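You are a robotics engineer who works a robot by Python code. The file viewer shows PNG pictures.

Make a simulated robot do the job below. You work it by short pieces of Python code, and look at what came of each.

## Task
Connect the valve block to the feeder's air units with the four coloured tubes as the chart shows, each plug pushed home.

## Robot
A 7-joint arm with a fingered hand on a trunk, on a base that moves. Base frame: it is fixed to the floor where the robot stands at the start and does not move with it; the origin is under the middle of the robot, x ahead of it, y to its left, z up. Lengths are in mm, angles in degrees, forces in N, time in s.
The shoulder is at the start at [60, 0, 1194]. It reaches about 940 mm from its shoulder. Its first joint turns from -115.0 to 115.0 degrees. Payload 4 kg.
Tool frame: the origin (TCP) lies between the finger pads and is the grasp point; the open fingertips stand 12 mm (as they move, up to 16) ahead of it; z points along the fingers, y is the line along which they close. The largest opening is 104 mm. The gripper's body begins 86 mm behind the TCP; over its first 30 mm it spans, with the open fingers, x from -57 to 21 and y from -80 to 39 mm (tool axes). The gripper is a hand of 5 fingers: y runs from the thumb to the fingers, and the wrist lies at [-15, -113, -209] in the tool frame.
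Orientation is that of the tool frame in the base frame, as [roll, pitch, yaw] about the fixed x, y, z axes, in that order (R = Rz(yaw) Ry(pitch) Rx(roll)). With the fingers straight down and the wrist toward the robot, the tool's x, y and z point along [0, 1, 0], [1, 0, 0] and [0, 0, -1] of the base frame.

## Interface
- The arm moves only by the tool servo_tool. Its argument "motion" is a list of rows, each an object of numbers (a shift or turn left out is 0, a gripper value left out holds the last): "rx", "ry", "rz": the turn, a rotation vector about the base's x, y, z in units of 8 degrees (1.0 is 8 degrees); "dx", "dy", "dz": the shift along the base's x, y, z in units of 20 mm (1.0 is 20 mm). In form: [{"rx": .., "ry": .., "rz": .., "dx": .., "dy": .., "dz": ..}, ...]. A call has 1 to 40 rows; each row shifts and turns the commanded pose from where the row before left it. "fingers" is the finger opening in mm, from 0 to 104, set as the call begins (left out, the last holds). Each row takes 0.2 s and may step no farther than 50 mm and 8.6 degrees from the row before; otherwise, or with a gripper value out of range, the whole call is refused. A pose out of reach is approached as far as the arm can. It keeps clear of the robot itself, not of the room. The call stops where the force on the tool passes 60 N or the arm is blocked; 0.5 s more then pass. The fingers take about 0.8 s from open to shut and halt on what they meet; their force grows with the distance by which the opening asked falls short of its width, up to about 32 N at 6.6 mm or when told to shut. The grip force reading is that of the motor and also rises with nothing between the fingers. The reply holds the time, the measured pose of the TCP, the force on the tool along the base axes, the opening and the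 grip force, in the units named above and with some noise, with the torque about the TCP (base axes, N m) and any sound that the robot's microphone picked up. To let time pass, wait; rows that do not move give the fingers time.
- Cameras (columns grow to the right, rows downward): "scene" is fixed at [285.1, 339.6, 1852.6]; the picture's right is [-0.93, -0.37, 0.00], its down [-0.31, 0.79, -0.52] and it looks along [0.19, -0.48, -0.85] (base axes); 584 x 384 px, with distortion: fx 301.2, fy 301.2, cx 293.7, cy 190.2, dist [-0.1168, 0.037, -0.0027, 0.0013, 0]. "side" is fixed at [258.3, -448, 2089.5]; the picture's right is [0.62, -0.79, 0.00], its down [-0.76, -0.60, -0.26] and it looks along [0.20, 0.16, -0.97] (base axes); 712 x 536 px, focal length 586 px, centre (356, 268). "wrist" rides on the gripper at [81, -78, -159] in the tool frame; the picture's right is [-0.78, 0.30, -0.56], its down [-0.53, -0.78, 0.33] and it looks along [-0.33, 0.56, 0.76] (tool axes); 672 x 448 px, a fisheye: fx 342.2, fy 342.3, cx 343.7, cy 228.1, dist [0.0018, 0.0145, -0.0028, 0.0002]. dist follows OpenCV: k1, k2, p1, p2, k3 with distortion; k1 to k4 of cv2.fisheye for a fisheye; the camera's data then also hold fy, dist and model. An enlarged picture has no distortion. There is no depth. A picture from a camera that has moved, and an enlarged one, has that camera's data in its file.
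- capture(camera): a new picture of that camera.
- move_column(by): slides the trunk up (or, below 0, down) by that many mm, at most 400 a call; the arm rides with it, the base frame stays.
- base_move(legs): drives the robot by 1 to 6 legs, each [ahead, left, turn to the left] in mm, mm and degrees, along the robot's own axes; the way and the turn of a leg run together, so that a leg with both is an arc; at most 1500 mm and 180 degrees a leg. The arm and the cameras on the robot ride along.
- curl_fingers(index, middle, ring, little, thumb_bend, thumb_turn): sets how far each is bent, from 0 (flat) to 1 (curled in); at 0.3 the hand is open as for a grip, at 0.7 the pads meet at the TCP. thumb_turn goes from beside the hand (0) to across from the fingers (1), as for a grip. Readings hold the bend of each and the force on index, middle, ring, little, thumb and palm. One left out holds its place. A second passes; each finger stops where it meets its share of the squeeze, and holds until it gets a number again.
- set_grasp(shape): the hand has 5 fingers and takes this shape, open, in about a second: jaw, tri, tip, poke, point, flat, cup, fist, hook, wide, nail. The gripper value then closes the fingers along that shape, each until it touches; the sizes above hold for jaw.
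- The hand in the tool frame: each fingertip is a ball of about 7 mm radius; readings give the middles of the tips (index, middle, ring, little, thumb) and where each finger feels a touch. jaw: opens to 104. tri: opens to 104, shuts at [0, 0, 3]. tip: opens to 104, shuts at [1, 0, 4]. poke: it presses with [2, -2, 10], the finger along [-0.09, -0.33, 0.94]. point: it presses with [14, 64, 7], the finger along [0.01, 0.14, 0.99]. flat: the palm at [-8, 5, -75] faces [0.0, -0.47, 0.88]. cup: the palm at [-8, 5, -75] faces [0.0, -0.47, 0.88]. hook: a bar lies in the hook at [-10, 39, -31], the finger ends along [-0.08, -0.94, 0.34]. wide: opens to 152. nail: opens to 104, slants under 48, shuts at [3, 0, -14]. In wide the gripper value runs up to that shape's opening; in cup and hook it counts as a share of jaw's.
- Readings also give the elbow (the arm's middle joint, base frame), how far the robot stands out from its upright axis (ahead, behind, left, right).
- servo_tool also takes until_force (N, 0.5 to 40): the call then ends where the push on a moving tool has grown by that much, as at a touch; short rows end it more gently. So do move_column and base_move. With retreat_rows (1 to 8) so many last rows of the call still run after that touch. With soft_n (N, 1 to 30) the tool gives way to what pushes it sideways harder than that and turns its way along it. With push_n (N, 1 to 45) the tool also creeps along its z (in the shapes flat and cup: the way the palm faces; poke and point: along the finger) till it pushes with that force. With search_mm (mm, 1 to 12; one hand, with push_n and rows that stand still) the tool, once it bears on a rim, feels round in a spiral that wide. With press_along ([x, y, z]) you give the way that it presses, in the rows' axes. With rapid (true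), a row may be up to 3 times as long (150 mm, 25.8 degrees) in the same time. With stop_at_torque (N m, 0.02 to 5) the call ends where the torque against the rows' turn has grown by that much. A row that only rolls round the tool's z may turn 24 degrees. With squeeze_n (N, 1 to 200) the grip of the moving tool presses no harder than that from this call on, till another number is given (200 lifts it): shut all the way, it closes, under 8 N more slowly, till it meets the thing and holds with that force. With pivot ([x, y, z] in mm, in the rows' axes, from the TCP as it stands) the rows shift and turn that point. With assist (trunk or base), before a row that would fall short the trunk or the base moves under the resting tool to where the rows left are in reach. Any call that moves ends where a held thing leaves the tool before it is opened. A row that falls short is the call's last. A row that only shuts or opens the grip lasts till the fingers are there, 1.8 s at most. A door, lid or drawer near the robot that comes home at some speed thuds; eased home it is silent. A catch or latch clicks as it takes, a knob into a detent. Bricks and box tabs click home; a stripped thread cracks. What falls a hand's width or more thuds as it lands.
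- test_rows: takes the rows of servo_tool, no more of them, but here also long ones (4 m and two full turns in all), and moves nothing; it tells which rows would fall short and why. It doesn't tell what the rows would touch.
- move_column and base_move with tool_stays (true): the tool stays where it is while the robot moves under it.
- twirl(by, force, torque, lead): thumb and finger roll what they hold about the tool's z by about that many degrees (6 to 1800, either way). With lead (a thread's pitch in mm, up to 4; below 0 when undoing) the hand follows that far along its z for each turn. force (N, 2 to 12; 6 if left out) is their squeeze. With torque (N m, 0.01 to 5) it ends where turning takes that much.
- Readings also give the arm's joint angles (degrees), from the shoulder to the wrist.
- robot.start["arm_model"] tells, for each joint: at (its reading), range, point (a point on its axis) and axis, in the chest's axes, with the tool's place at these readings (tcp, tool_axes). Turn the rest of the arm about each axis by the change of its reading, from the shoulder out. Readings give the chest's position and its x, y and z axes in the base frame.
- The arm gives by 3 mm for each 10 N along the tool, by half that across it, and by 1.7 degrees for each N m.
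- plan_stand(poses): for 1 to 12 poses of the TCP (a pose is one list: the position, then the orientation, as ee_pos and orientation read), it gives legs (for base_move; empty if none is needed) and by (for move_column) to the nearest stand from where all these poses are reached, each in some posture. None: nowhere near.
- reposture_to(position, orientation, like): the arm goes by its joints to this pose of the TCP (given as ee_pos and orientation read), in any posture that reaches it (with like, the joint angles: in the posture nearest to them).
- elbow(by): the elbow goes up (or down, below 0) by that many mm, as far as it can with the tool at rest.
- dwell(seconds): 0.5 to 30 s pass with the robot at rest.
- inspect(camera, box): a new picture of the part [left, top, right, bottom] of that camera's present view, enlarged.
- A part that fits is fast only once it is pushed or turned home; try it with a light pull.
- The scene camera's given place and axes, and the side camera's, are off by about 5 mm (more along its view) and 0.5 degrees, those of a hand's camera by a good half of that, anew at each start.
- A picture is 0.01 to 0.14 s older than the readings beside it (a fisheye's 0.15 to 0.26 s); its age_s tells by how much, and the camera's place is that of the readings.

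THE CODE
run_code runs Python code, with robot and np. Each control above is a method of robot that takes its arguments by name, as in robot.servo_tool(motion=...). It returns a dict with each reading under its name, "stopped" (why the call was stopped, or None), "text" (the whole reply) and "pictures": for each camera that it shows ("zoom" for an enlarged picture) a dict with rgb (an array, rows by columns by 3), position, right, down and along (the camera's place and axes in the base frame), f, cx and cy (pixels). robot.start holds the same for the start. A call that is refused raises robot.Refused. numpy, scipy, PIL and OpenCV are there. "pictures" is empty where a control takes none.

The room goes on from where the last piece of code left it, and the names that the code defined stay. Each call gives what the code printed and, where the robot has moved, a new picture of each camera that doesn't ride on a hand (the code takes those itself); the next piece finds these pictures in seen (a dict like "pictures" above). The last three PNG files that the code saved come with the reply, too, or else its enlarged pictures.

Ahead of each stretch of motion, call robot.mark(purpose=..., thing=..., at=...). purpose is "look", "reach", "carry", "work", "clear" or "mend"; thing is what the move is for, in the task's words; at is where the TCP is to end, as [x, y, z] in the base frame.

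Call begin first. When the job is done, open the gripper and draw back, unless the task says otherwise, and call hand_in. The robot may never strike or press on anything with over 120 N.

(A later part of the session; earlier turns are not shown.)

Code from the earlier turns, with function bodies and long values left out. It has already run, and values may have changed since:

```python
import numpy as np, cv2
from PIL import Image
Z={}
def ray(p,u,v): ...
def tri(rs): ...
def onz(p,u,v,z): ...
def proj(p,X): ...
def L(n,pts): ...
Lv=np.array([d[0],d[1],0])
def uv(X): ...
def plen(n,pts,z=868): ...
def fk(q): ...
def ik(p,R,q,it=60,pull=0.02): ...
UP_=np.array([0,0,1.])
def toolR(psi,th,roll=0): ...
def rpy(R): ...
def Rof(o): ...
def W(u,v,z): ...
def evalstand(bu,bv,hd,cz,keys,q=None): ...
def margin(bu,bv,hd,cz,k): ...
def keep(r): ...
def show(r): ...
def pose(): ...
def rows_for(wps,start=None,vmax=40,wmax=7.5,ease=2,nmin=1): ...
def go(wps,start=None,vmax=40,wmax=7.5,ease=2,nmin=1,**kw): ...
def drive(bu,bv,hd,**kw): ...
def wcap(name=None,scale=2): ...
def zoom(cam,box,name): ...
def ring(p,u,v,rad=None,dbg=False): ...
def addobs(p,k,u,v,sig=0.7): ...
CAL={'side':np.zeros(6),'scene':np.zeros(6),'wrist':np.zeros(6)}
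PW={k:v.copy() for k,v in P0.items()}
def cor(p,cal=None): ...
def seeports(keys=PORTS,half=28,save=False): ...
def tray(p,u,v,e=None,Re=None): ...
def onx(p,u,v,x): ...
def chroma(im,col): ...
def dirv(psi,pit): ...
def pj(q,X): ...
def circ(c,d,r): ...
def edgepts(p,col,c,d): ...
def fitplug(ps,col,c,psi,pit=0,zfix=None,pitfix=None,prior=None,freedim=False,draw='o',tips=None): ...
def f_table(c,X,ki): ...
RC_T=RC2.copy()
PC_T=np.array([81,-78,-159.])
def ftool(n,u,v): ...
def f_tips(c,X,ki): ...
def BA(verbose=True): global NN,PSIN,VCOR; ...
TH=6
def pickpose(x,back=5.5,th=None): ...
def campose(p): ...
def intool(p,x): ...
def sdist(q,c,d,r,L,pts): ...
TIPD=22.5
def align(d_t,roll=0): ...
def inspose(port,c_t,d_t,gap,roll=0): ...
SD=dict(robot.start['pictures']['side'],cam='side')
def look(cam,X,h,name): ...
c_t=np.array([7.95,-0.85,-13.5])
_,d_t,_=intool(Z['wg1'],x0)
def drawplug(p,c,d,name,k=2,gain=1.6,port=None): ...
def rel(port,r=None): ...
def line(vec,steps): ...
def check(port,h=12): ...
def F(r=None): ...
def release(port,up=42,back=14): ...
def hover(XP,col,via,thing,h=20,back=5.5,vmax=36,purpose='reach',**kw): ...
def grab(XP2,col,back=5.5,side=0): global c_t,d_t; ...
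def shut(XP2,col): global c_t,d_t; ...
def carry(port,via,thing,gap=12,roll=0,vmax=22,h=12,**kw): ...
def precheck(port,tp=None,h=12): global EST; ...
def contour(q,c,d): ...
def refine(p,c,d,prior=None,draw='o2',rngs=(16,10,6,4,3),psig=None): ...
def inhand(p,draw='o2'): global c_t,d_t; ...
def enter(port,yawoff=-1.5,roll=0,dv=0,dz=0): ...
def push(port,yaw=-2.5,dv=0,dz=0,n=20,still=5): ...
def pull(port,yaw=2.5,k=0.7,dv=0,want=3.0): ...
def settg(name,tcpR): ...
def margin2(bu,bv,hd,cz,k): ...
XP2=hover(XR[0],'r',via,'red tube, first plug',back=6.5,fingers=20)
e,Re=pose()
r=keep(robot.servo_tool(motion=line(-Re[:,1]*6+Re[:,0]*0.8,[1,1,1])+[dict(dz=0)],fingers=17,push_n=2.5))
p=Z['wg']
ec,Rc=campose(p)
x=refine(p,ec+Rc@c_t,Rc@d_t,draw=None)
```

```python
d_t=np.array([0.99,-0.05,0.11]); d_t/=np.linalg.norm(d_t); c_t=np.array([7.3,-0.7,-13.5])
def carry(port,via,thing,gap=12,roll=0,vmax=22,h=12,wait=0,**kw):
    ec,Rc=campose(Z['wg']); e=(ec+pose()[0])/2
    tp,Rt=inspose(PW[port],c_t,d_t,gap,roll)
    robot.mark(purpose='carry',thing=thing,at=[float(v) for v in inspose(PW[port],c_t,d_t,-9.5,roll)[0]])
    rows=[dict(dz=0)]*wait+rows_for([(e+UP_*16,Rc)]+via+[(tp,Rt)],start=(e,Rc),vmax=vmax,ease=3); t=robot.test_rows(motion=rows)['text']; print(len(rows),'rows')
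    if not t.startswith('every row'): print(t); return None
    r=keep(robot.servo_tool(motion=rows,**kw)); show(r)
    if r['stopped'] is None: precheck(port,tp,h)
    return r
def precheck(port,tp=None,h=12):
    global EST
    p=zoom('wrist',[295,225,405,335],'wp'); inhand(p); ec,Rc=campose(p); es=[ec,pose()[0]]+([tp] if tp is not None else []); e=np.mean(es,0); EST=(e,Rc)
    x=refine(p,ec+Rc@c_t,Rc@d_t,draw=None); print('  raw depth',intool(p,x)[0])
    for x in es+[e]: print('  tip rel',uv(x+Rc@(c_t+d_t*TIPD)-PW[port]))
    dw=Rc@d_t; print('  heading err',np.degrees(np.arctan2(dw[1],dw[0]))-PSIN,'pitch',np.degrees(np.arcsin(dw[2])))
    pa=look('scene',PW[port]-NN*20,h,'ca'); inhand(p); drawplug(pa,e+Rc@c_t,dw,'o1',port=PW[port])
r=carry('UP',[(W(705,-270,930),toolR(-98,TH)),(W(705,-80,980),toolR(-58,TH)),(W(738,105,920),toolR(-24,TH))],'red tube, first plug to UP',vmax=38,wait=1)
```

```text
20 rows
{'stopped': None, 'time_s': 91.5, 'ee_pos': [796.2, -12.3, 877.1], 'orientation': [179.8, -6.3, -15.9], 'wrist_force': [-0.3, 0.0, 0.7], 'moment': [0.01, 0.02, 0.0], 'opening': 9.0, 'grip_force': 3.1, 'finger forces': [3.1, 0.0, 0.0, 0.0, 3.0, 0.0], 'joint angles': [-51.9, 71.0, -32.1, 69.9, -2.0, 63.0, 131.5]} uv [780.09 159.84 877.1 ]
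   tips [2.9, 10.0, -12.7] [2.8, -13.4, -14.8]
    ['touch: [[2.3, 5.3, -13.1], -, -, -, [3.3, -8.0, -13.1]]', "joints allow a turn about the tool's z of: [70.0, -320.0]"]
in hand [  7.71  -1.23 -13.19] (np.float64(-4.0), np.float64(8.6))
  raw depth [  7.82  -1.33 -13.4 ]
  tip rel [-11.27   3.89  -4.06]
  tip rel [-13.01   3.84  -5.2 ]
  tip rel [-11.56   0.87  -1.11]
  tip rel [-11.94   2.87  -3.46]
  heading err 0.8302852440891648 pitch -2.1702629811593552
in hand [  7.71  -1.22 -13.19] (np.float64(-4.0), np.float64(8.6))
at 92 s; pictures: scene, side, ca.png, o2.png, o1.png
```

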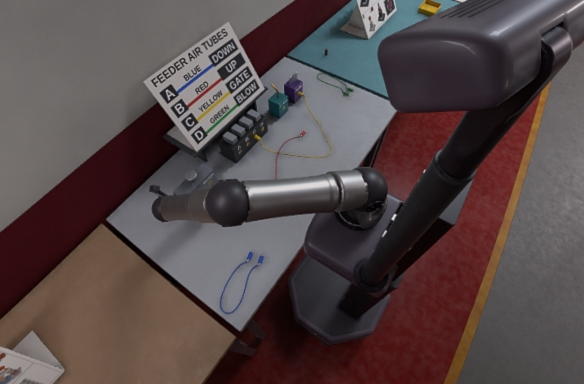

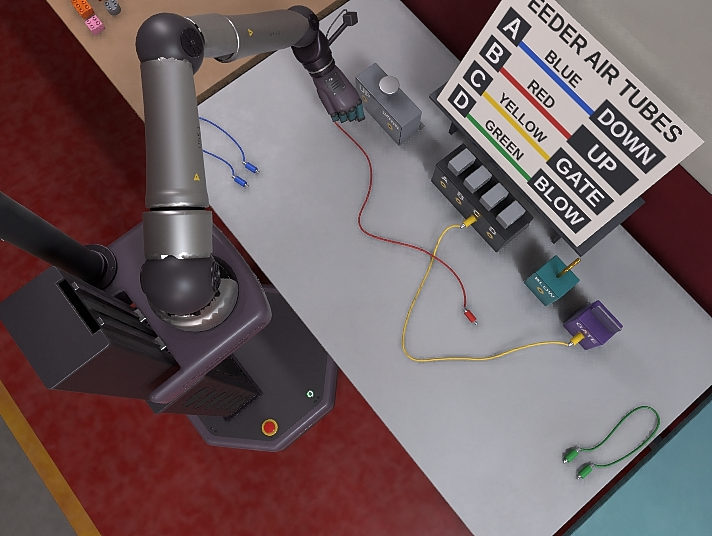

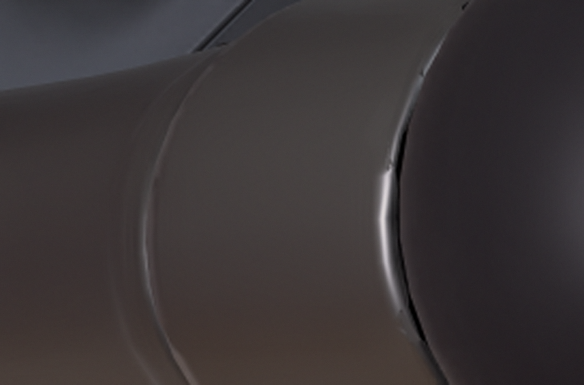

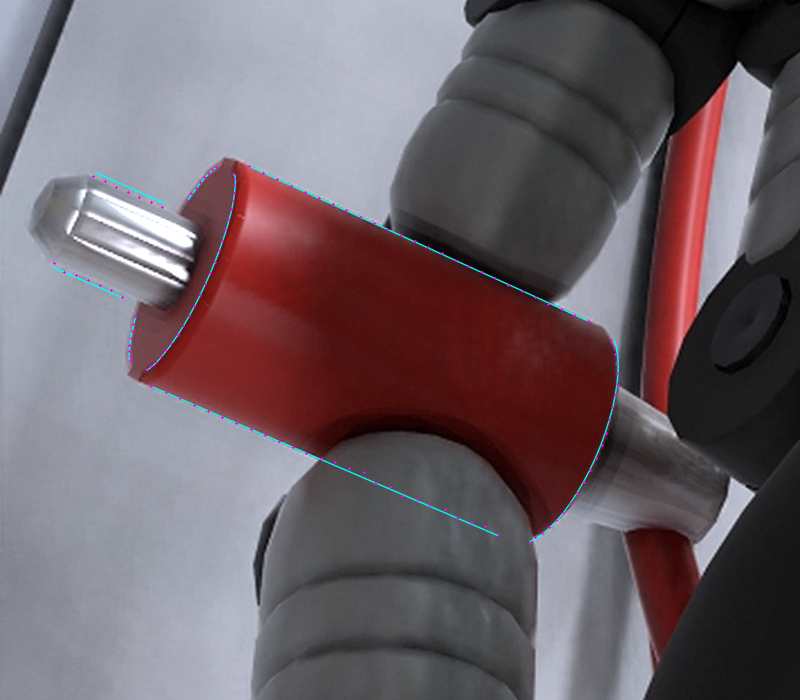

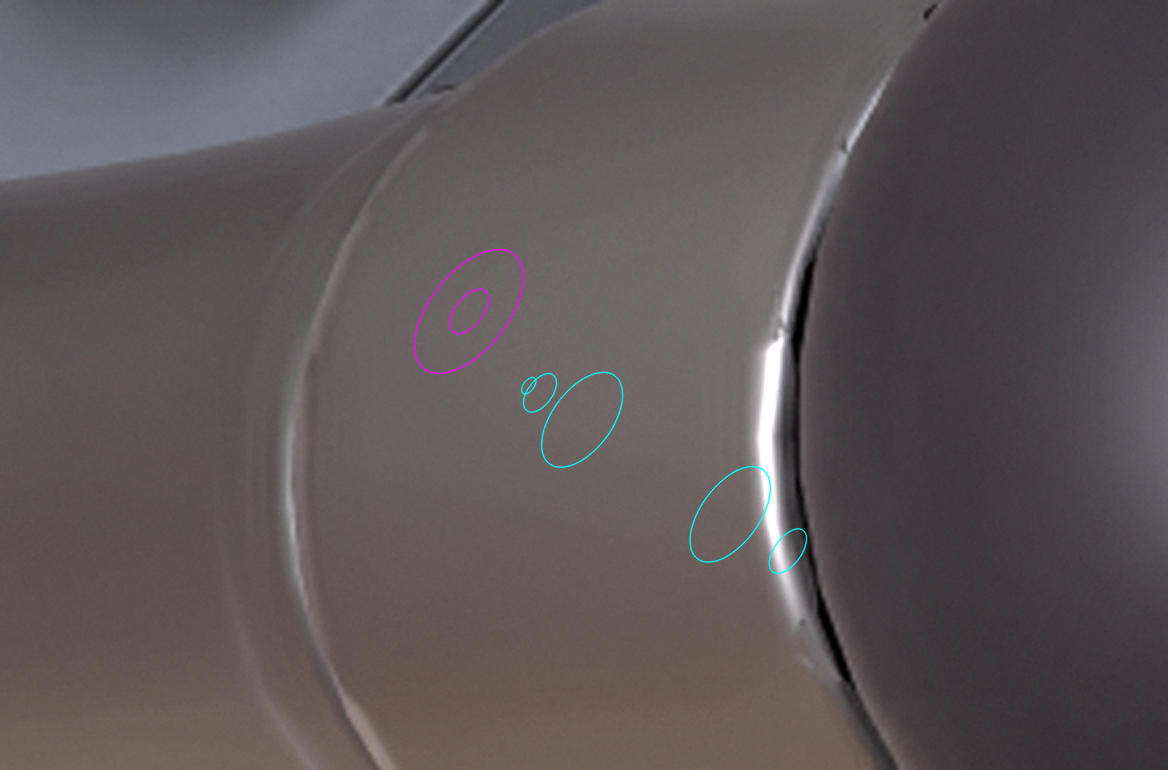

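```python
def inhand(p,draw='o2'):
    global c_t,d_t
    ec,Rc=campose(p); x=refine(p,ec+Rc@c_t,Rc@d_t,draw=draw); x[4]-=0.4
    c,d,a=intool(p,x); o=PC_T+RC_T@CAL['wrist'][:3]
    raw=(c+d*(3-c[0])/d[0])[2]; zt=0.75*(raw+1.9)+0.25*(-13.6)
    for _ in range(3):
        zp=(c+d*(3-c[0])/d[0])[2]; c=o+(c-o)*(1+(zt-zp)/(c[2]-o[2]))
    c_t,d_t=c,d; print('in hand',c_t,a,'raw pinch depth',round(raw,1),'used',round(zt,1))
inhand(Z['wp'],None); ec,Rc=campose(Z['wp']); e=(ec+pose()[0])/2; EST=(e,Rc); print('tip rel',uv(e+Rc@(c_t+d_t*TIPD)-PW['UP']))
pb=look('side',PW['UP']-NN*20,20,'sa'); drawplug(pb,e+Rc@c_t,Rc@d_t,'o1',k=1.5,port=PW['UP'])
p=zoom('wrist',[150,130,420,440],'wq')
for k in ['ud_topL','ud_botL']: print(k,proj(cor(p),PW[k]),uv(PW[k]))
```

```text
in hand [  7.11  -0.6  -11.95] (np.float64(-4.1), np.float64(8.3)) raw pinch depth -14.1 used -12.6
tip rel [-12.63   3.28  -5.83]
ud_topL [371.7  299.64] [824.17 190.43 937.15]
ud_botL [283.71 370.97] [823.62 190.6  851.19]
at 92 s; pictures: sa.png, o1.png, wq.png
```

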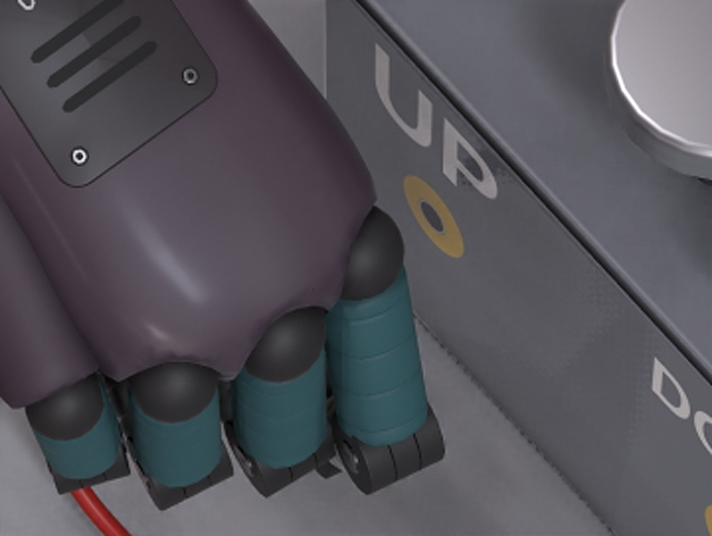

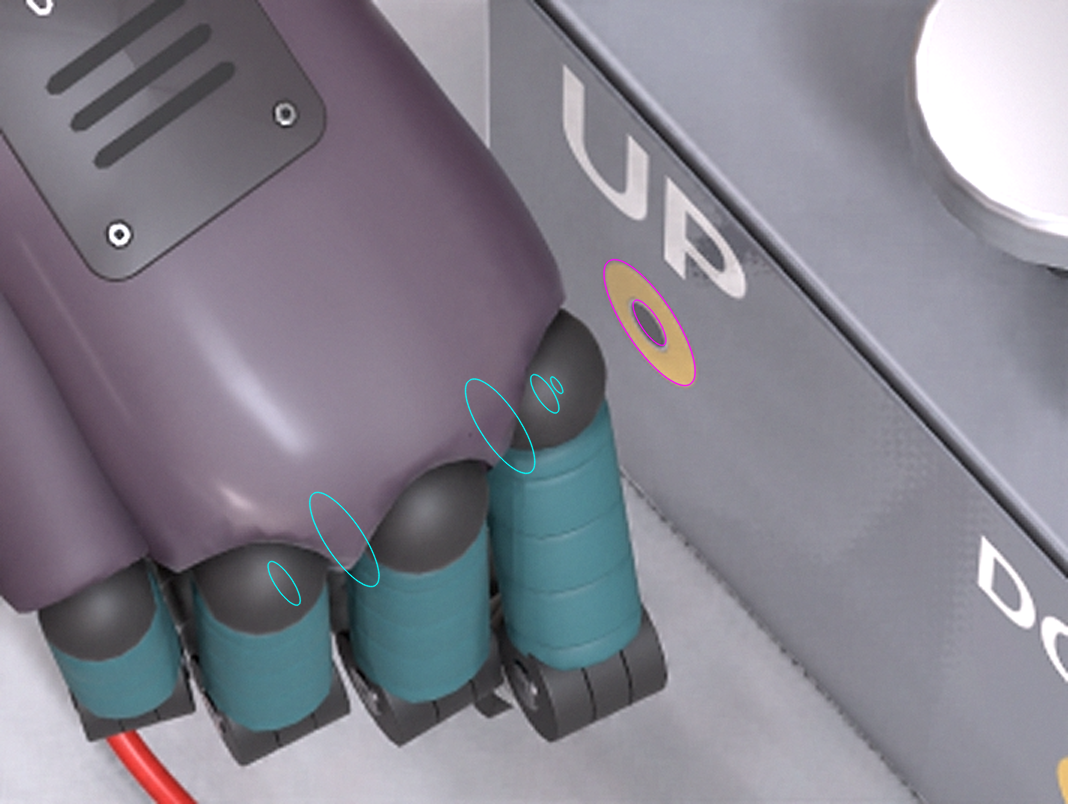

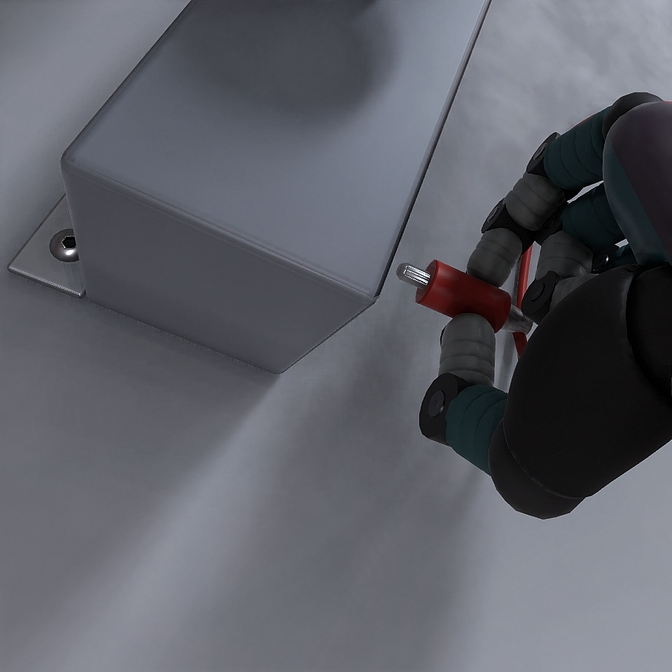

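```python
def check(port,h=12):
    p=zoom('wrist',[275,215,405,345],'wp'); pa=look('scene',PW[port]-NN*20,h,'ca'); ec,Rc=campose(p); e=(ec+pose()[0])/2
    print('tip rel (cam)',uv(ec+Rc@(c_t+d_t*TIPD)-PW[port]))
    drawplug(p,ec+Rc@c_t,Rc@d_t,'o2',k=1); drawplug(pa,PW[port]-NN*13,NN,'o1',port=PW[port])
r=enter('UP')
```

```text
{'stopped': "stopped in row 7: the force on the tool changed by as much as was asked; the commanded pose now lies on the row's line, as far along as the tool got", 'time_s': 93.4, 'ee_pos': [807.1, -19.9, 884.4], 'orientation': [-179.9, -8.1, -17.8], 'wrist_force': [-0.1, -0.7, 0.3], 'moment': [0.01, 0.02, -0.02], 'opening': 8.9, 'grip_force': 2.9, 'finger forces': [2.7, 0.0, 0.0, 0.1, 2.7, 0.0], 'joint angles': [-51.1, 71.3, -33.0, 68.0, -1.6, 64.0, 132.8]} uv [792.37 154.77 884.4 ]
   tips [2.9, 10.0, -12.7] [2.2, -12.7, -15.1]
    ['touch: [[3.1, 6.2, -12.7], -, -, -, [2.3, -7.0, -14.1]]', "joints allow a turn about the tool's z of: [70.0, -320.0]", "stopped in row 7: the force on the tool changed by as much as was asked; the commanded pose now lies on the row's line, as far along as the tool got"]
tip rel [-1.58 -2.72  1.74] F [ 0.05 -0.71  0.3 ]
tip rel (cam) [-0.54 -0.27  2.3 ]
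at 93 s; pictures: scene, side, ca.png, o2.png, o1.png
```

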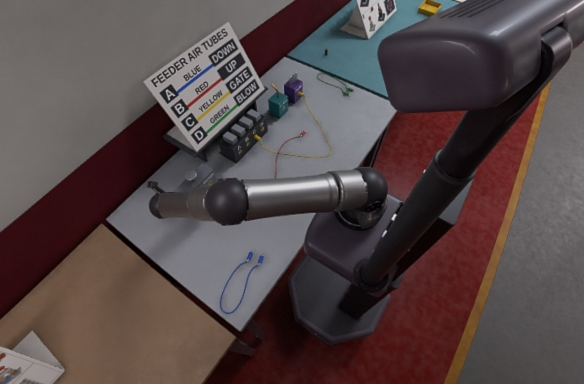

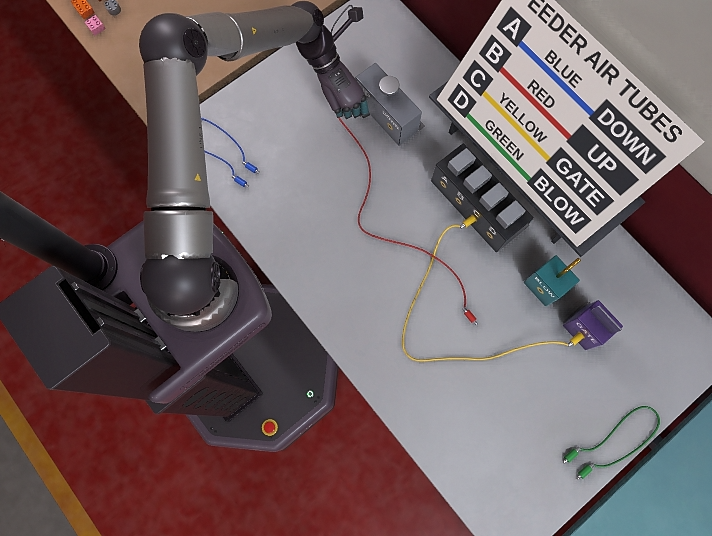

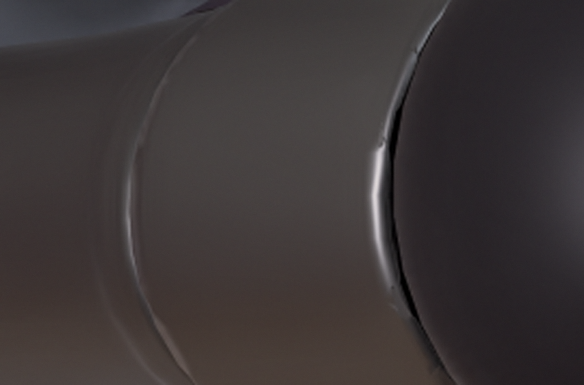

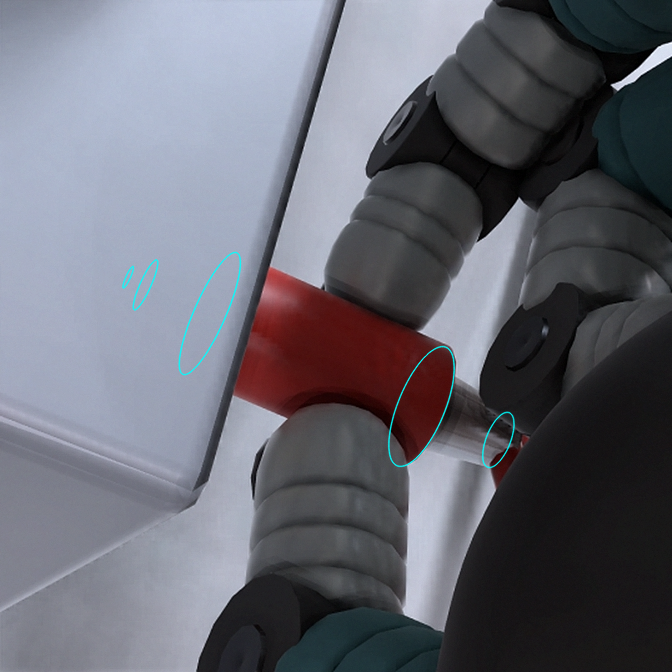

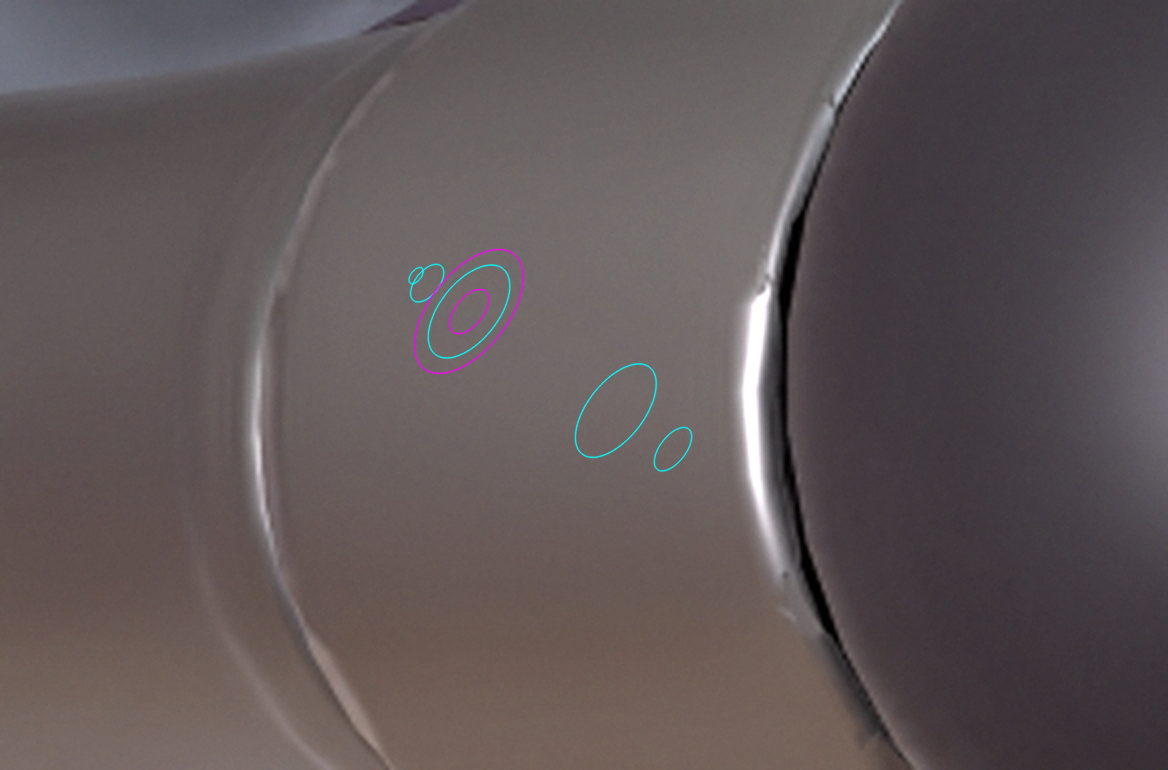

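```python
def nudge(port,dv,dz):
    r=keep(robot.servo_tool(motion=line(Lv*dv+UP_*dz,[1,1])+line(NN*10,[1]*6),until_force=3)); show(r); print('tip rel',rel(port),'F',F()); check(port); return r
r=nudge('UP',1.4,-2.4)
```

```text
{'stopped': "stopped in row 6: the force on the tool changed by as much as was asked; the commanded pose now lies on the row's line, as far along as the tool got", 'time_s': 95.1, 'ee_pos': [810.0, -18.2, 882.3], 'orientation': [-179.9, -8.1, -17.8], 'wrist_force': [0.5, -0.5, 0.2], 'moment': [0.03, 0.02, -0.02], 'opening': 9.2, 'grip_force': 3.1, 'finger forces': [2.7, 0.0, 0.1, 0.1, 2.7, 0.0], 'joint angles': [-50.9, 71.7, -33.0, 67.3, -1.6, 64.1, 132.7]} uv [794.84 157.06 882.3 ]
   tips [3.5, 10.8, -14.3] [2.3, -13.7, -15.2]
    ['touch: [[3.8, 6.0, -13.0], -, -, -, [1.8, -7.9, -13.5]]', "joints allow a turn about the tool's z of: [70.0, -320.0]", "stopped in row 6: the force on the tool changed by as much as was asked; the commanded pose now lies on the row's line, as far along as the tool got"]
tip rel [ 0.88 -0.44 -0.36] F [ 0.6  -0.38  0.2 ]
tip rel (cam) [ 3.48 -0.24  0.52]
at 95 s; pictures: scene, side, ca.png, o2.png, o1.png
```

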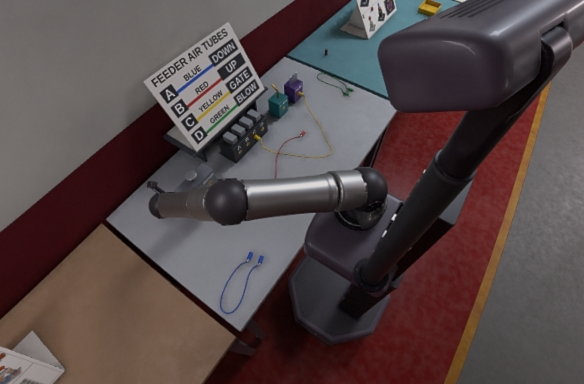

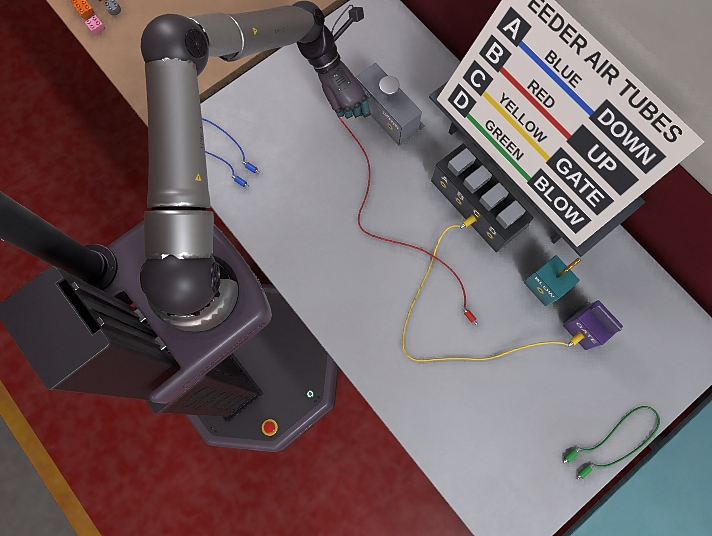

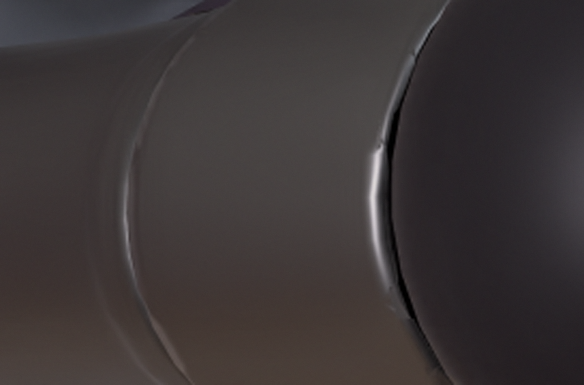

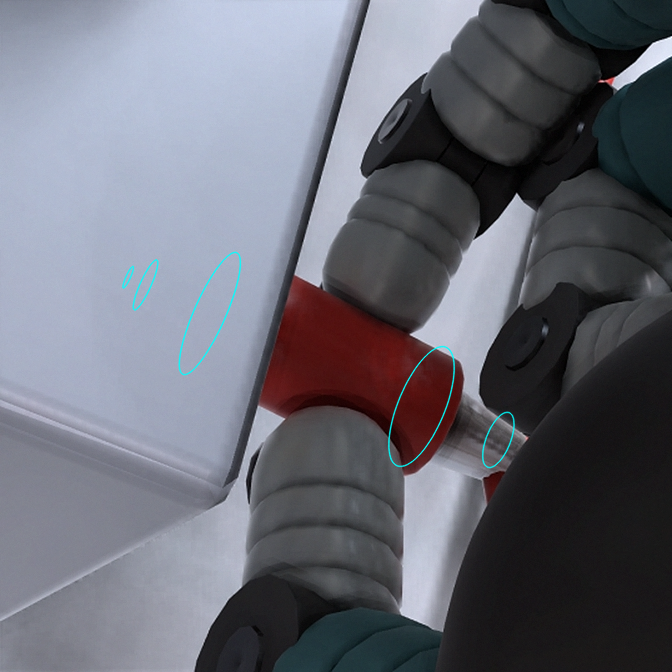

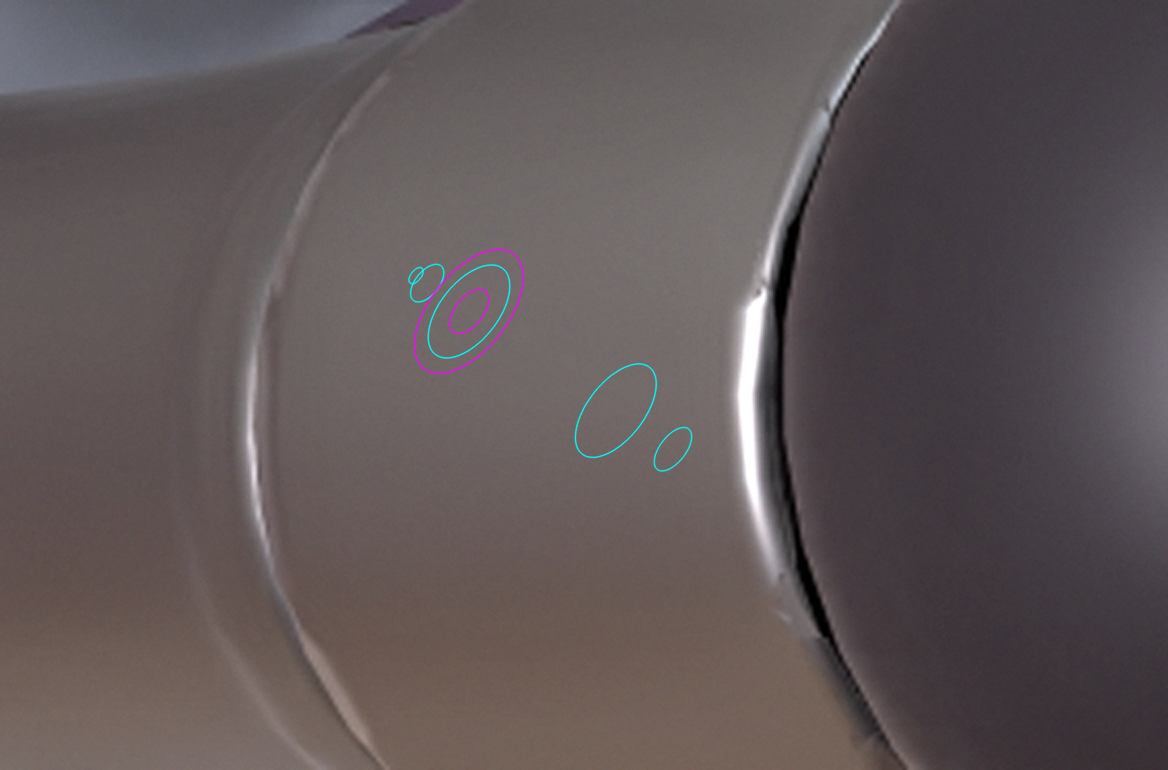

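```python
Z['wq_prev']=Z['wq']
p=zoom('wrist',[240,230,350,340],'wq'); p2=zoom('wrist',[295,225,405,335],'wp2')
q=cor(p); im=np.clip(p['rgb']*1.5,0,255).astype(np.uint8)
uf=uv(PW['UP'])[0]
def seg(im,q,a,b,col=(0,255,255)):
    P_=pj(q,np.array([a,b])); cv2.line(im,tuple(np.round(P_[0]*8).astype(int)),tuple(np.round(P_[1]*8).astype(int)),col,1,cv2.LINE_AA,3)
def boxlines(p,name,v0=190.5,zt=937,port='UP'):
    q=cor(p); im=np.clip(p['rgb']*1.5,0,255).astype(np.uint8); LL=np.cross(UP_,NN)
    o=PW[port]+LL*(v0-uv(PW[port])[1]); t=np.r_[o[:2],zt]; b=np.r_[o[:2],851]
    seg(im,q,t,b); seg(im,q,t,t+NN*60); seg(im,q,b,b+NN*60); seg(im,q,t,t-LL*100)
    Image.fromarray(im).resize((1008,1008),Image.LANCZOS).save(name+'.png')
boxlines(p,'o1'); boxlines(Z['wq_prev'],'o3')
pb=zoom('side',[350,60,390,110],'sa')
Image.open('o1.png').save('o1.png'); Image.open('o3.png').save('o3.png')
```

```text
at 95 s; pictures: sa.png, o1.png, o3.png
```

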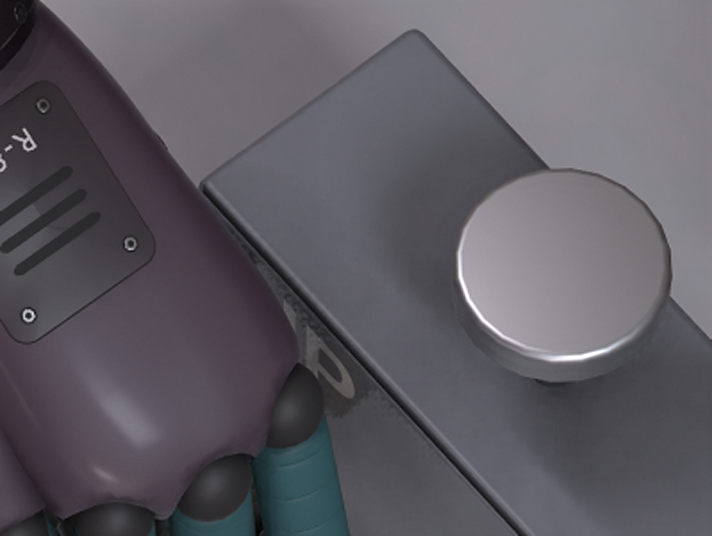

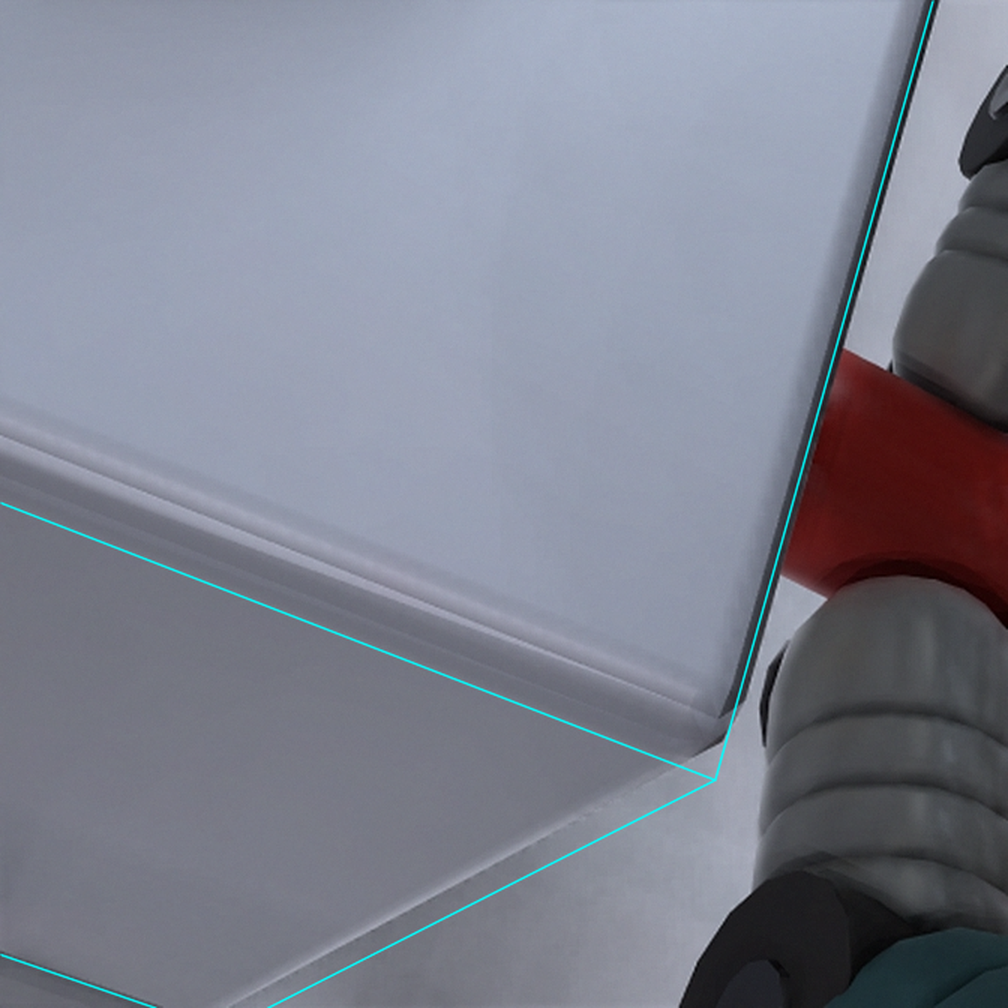

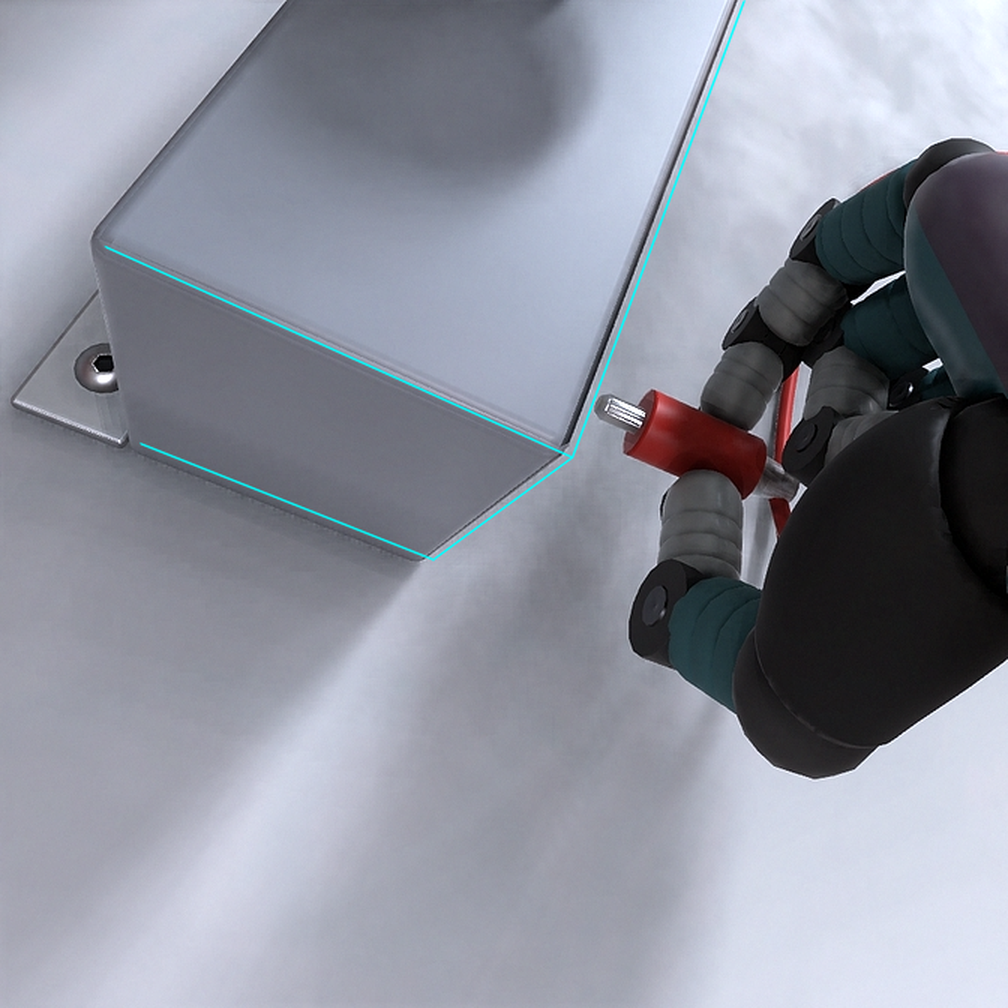

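```python
p=Z['wp']; q=cor(p); LL=np.cross(UP_,NN); o=PW['UP']+LL*33.4; t=np.r_[o[:2],937]
def edge_x(q,y=300):
    P_=pj(q,np.array([t,t-LL*60])); return P_[0,0]+(P_[1,0]-P_[0,0])*(y-P_[0,1])/(P_[1,1]-P_[0,1]),P_[0]
print('now',edge_x(q))
for dvec in [NN,LL,UP_]:
    q2=dict(q); q2['position']=q['position']+dvec; print(edge_x(q2)[0]-edge_x(q)[0],edge_x(q2)[1]-edge_x(q)[1])
print(p['f'])
# fit of the visible part of the plug
def refine_rear(p,c,d,draw='o2'):
    global contour
    old=contour
    def c2(q,c,d):
        s=old(q,c,d); return [s[0][:14] ,s[1][:14],s[5]] if False else [s[0][:17],s[1][:17],s[5]]
    contour=c2
    try: ec,Rc=campose(p); x=refine(p,c,d,prior=(ec+Rc@(c_t+d_t*(3-c_t[0])),0.5),draw=draw,psig=3)
    finally: contour=old
    return x
p=Z['wp2']; ec,Rc=campose(p); x=refine_rear(p,ec+Rc@(c_t-d_t*1.3),dirv(PSIN-4,1)); print(x[3]-PSIN,x[4],intool(p,x),uv(x[:3]+dirv(x[3],x[4])*TIPD-PW['UP']))
```

```text
now (np.float64(282.3456076135477), array([220.29, 522.13]))
12.27294576928341 [11.98  4.65]
5.684341886080801e-13 [  3.6  -12.87]
-4.019079098540146 [-5.07  2.58]
1678.7
-2.9966999746913157 1.7673068626816169 (array([  5.41,  -0.61, -12.16]), array([ 0.99, -0.03,  0.11]), (np.float64(-1.9), np.float64(6.4))) [ 1.73 -0.93  1.26]
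at 95 s; pictures: o2.png
```

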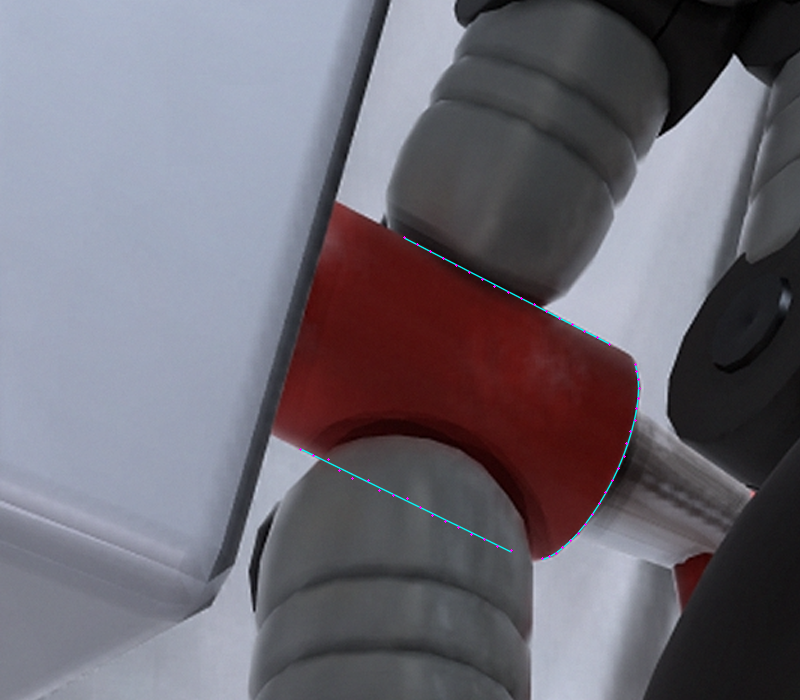

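```python
r=push('UP',yaw=-1.5,dv=-1.8,dz=0.8)
```

```text
{'stopped': None, 'time_s': 97.1, 'ee_pos': [822.9, -23.1, 882.4], 'orientation': [179.8, -8.0, -19.5], 'wrist_force': [-12.7, 3.1, -0.4], 'moment': [-0.05, -0.2, 0.02], 'opening': 8.2, 'grip_force': 25.1, 'finger forces': [23.1, 0.1, 0.0, 0.0, 22.2, 0.1], 'joint angles': [-48.7, 73.7, -33.0, 62.4, -0.8, 67.5, 132.9]} uv [808.49 155.06 882.4 ]
   tips [3.5, 10.8, -14.3] [-1.2, -10.5, -16.1]
    ['mean force: [-10.7, 1.61, -0.45]', 'touch: [[2.7, 7.3, -12.1], -, -, -, [0.3, -5.5, -13.5]]', "joints allow a turn about the tool's z of: [60.0, -350.0]", 'heard: snap']
tip rel [14.54 -3.22 -0.32] F [-10.8   -0.74  -0.45]
tip rel (cam) [15.23 -1.9   0.17]
at 97 s; pictures: scene, side, ca.png, o2.png, o1.png
```

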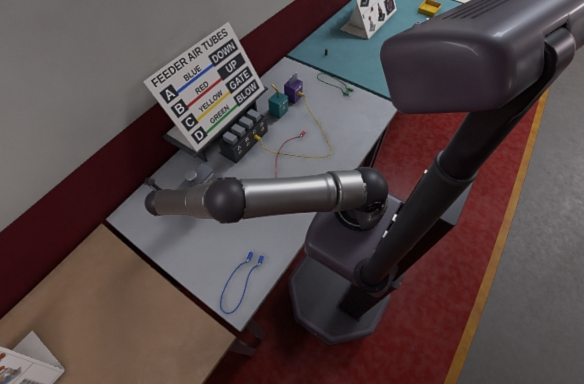

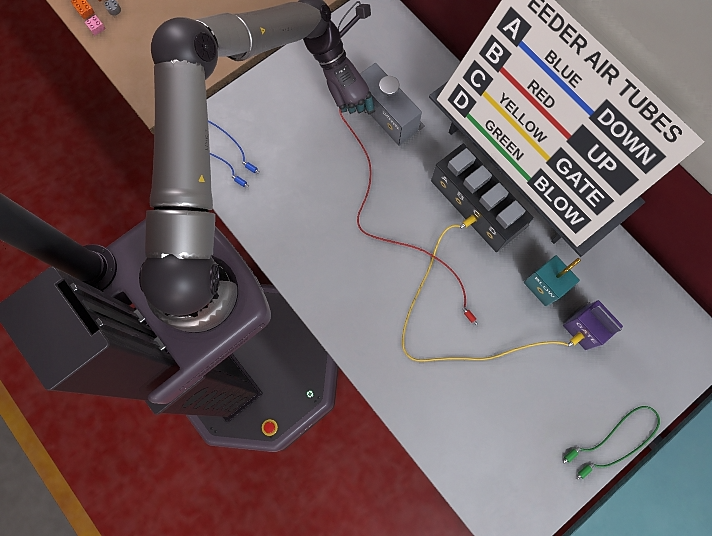

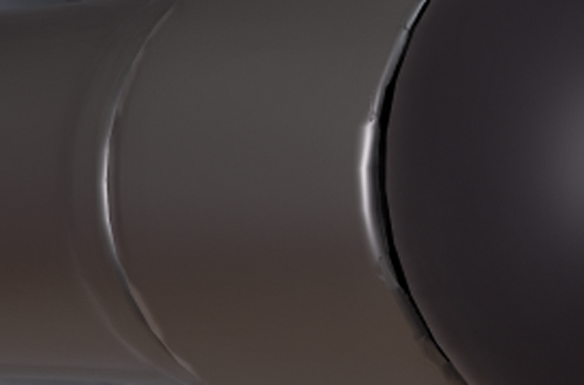

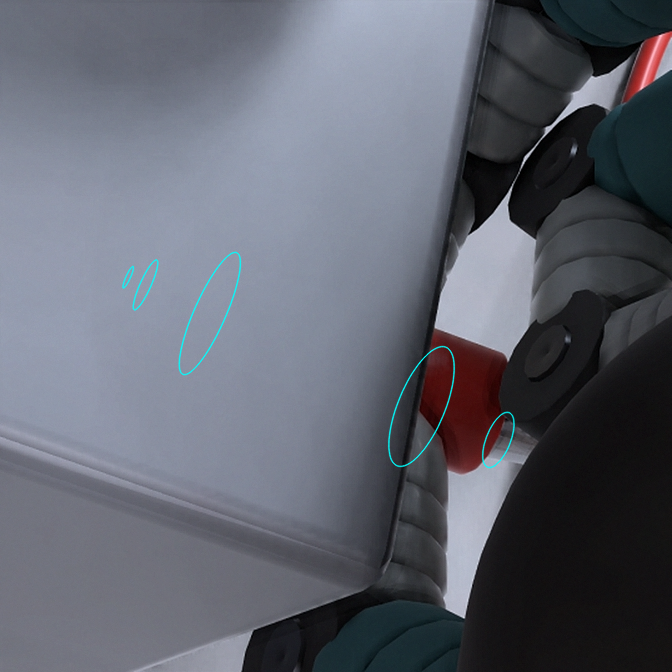

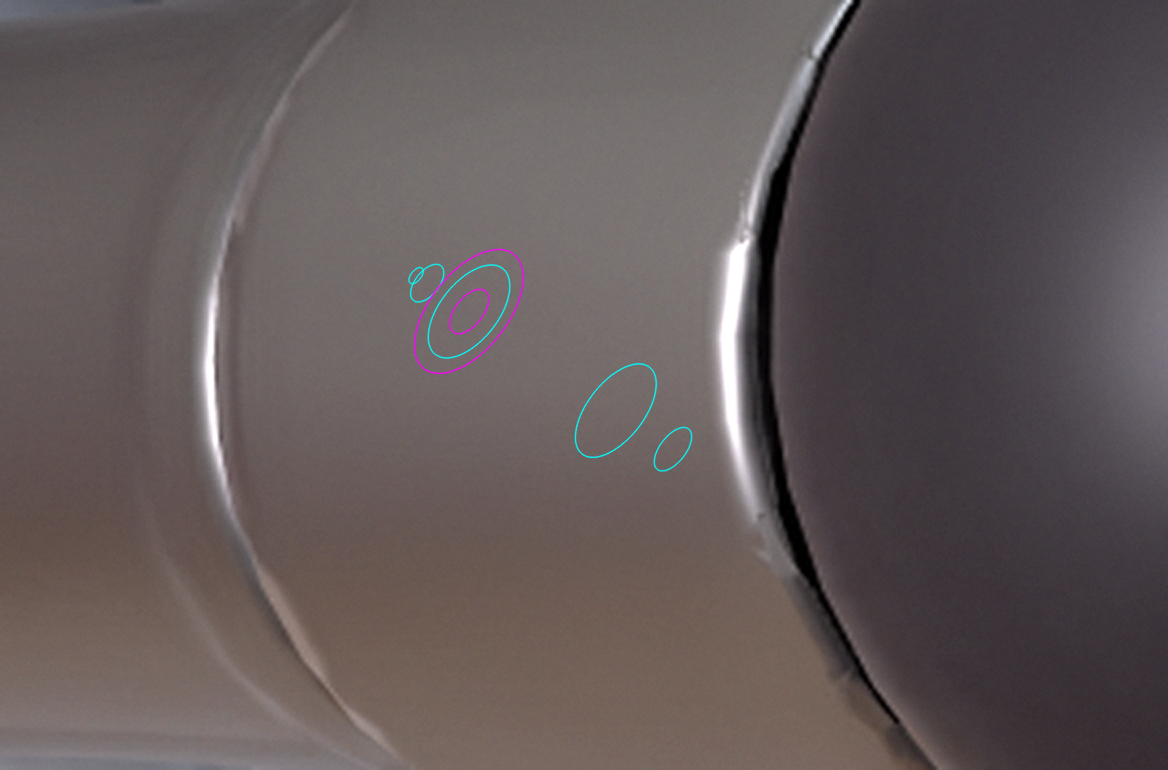

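```python
r=pull('UP',yaw=1.5,k=0.72,dv=1.5)
if F()[0]>1.5 and 'heard' not in r['text']:
    r=release('UP',up=48,back=18)
    pb=look('side',onz(cor(SD),472,317,858),24,'sa'); XP=fitplug([pb],'r',onz(cor(SD),471,317,858),-105,zfix=858,pitfix=(0,.1),draw='o2'); print(uv(XP[:3]),XP[3:])
    zoom('side',[330,90,600,380],'sb')
```

```text
{'stopped': None, 'time_s': 98.8, 'ee_pos': [819.2, -20.5, 882.9], 'orientation': [179.8, -8.1, -17.9], 'wrist_force': [1.7, -0.5, -2.8], 'moment': [0.02, 0.0, 0.13], 'opening': 7.9, 'grip_force': 24.4, 'finger forces': [21.1, 0.0, 0.0, 0.2, 20.3, 0.1], 'joint angles': [-49.8, 72.7, -33.0, 64.7, -1.4, 65.7, 132.3]} uv [804.32 156.8  882.9 ]
   tips [3.5, 10.8, -14.3] [3.3, -11.3, -15.9]
    ['mean force: [1.5, -1.16, -2.54]', 'touch: [[3.3, 6.9, -13.5], -, -, -, [2.9, -6.7, -13.5]]', "joints allow a turn about the tool's z of: [70.0, -330.0]"]
back 9.932610589342334 F [ 1.72 -0.81 -2.54] tip rel [10.37 -0.7   0.22]
{'stopped': None, 'time_s': 101.3, 'ee_pos': [802.9, -16.2, 932.2], 'orientation': [179.9, -8.1, -18.0], 'wrist_force': [-0.1, 0.4, 0.5], 'moment': [0.02, 0.02, 0.03], 'opening': 26.5, 'grip_force': 0.1, 'finger forces': [0.0, 0.1, 0.0, 0.0, 0.0, 0.0], 'joint angles': [-52.8, 65.6, -34.4, 70.9, -2.3, 67.0, 131.4]} uv [787.47 157.48 932.2 ]
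   tips [1.7, 21.5, -13.7] [2.6, -20.6, -14.8]
    ["joints allow a turn about the tool's z of: [70.0, -360.0]"]
[ 679.33 -367.6   858.  ] [-104.17    0.01    6.85   25.82]
at 101 s; pictures: scene, side, sa.png, o2.png, sb.png
```

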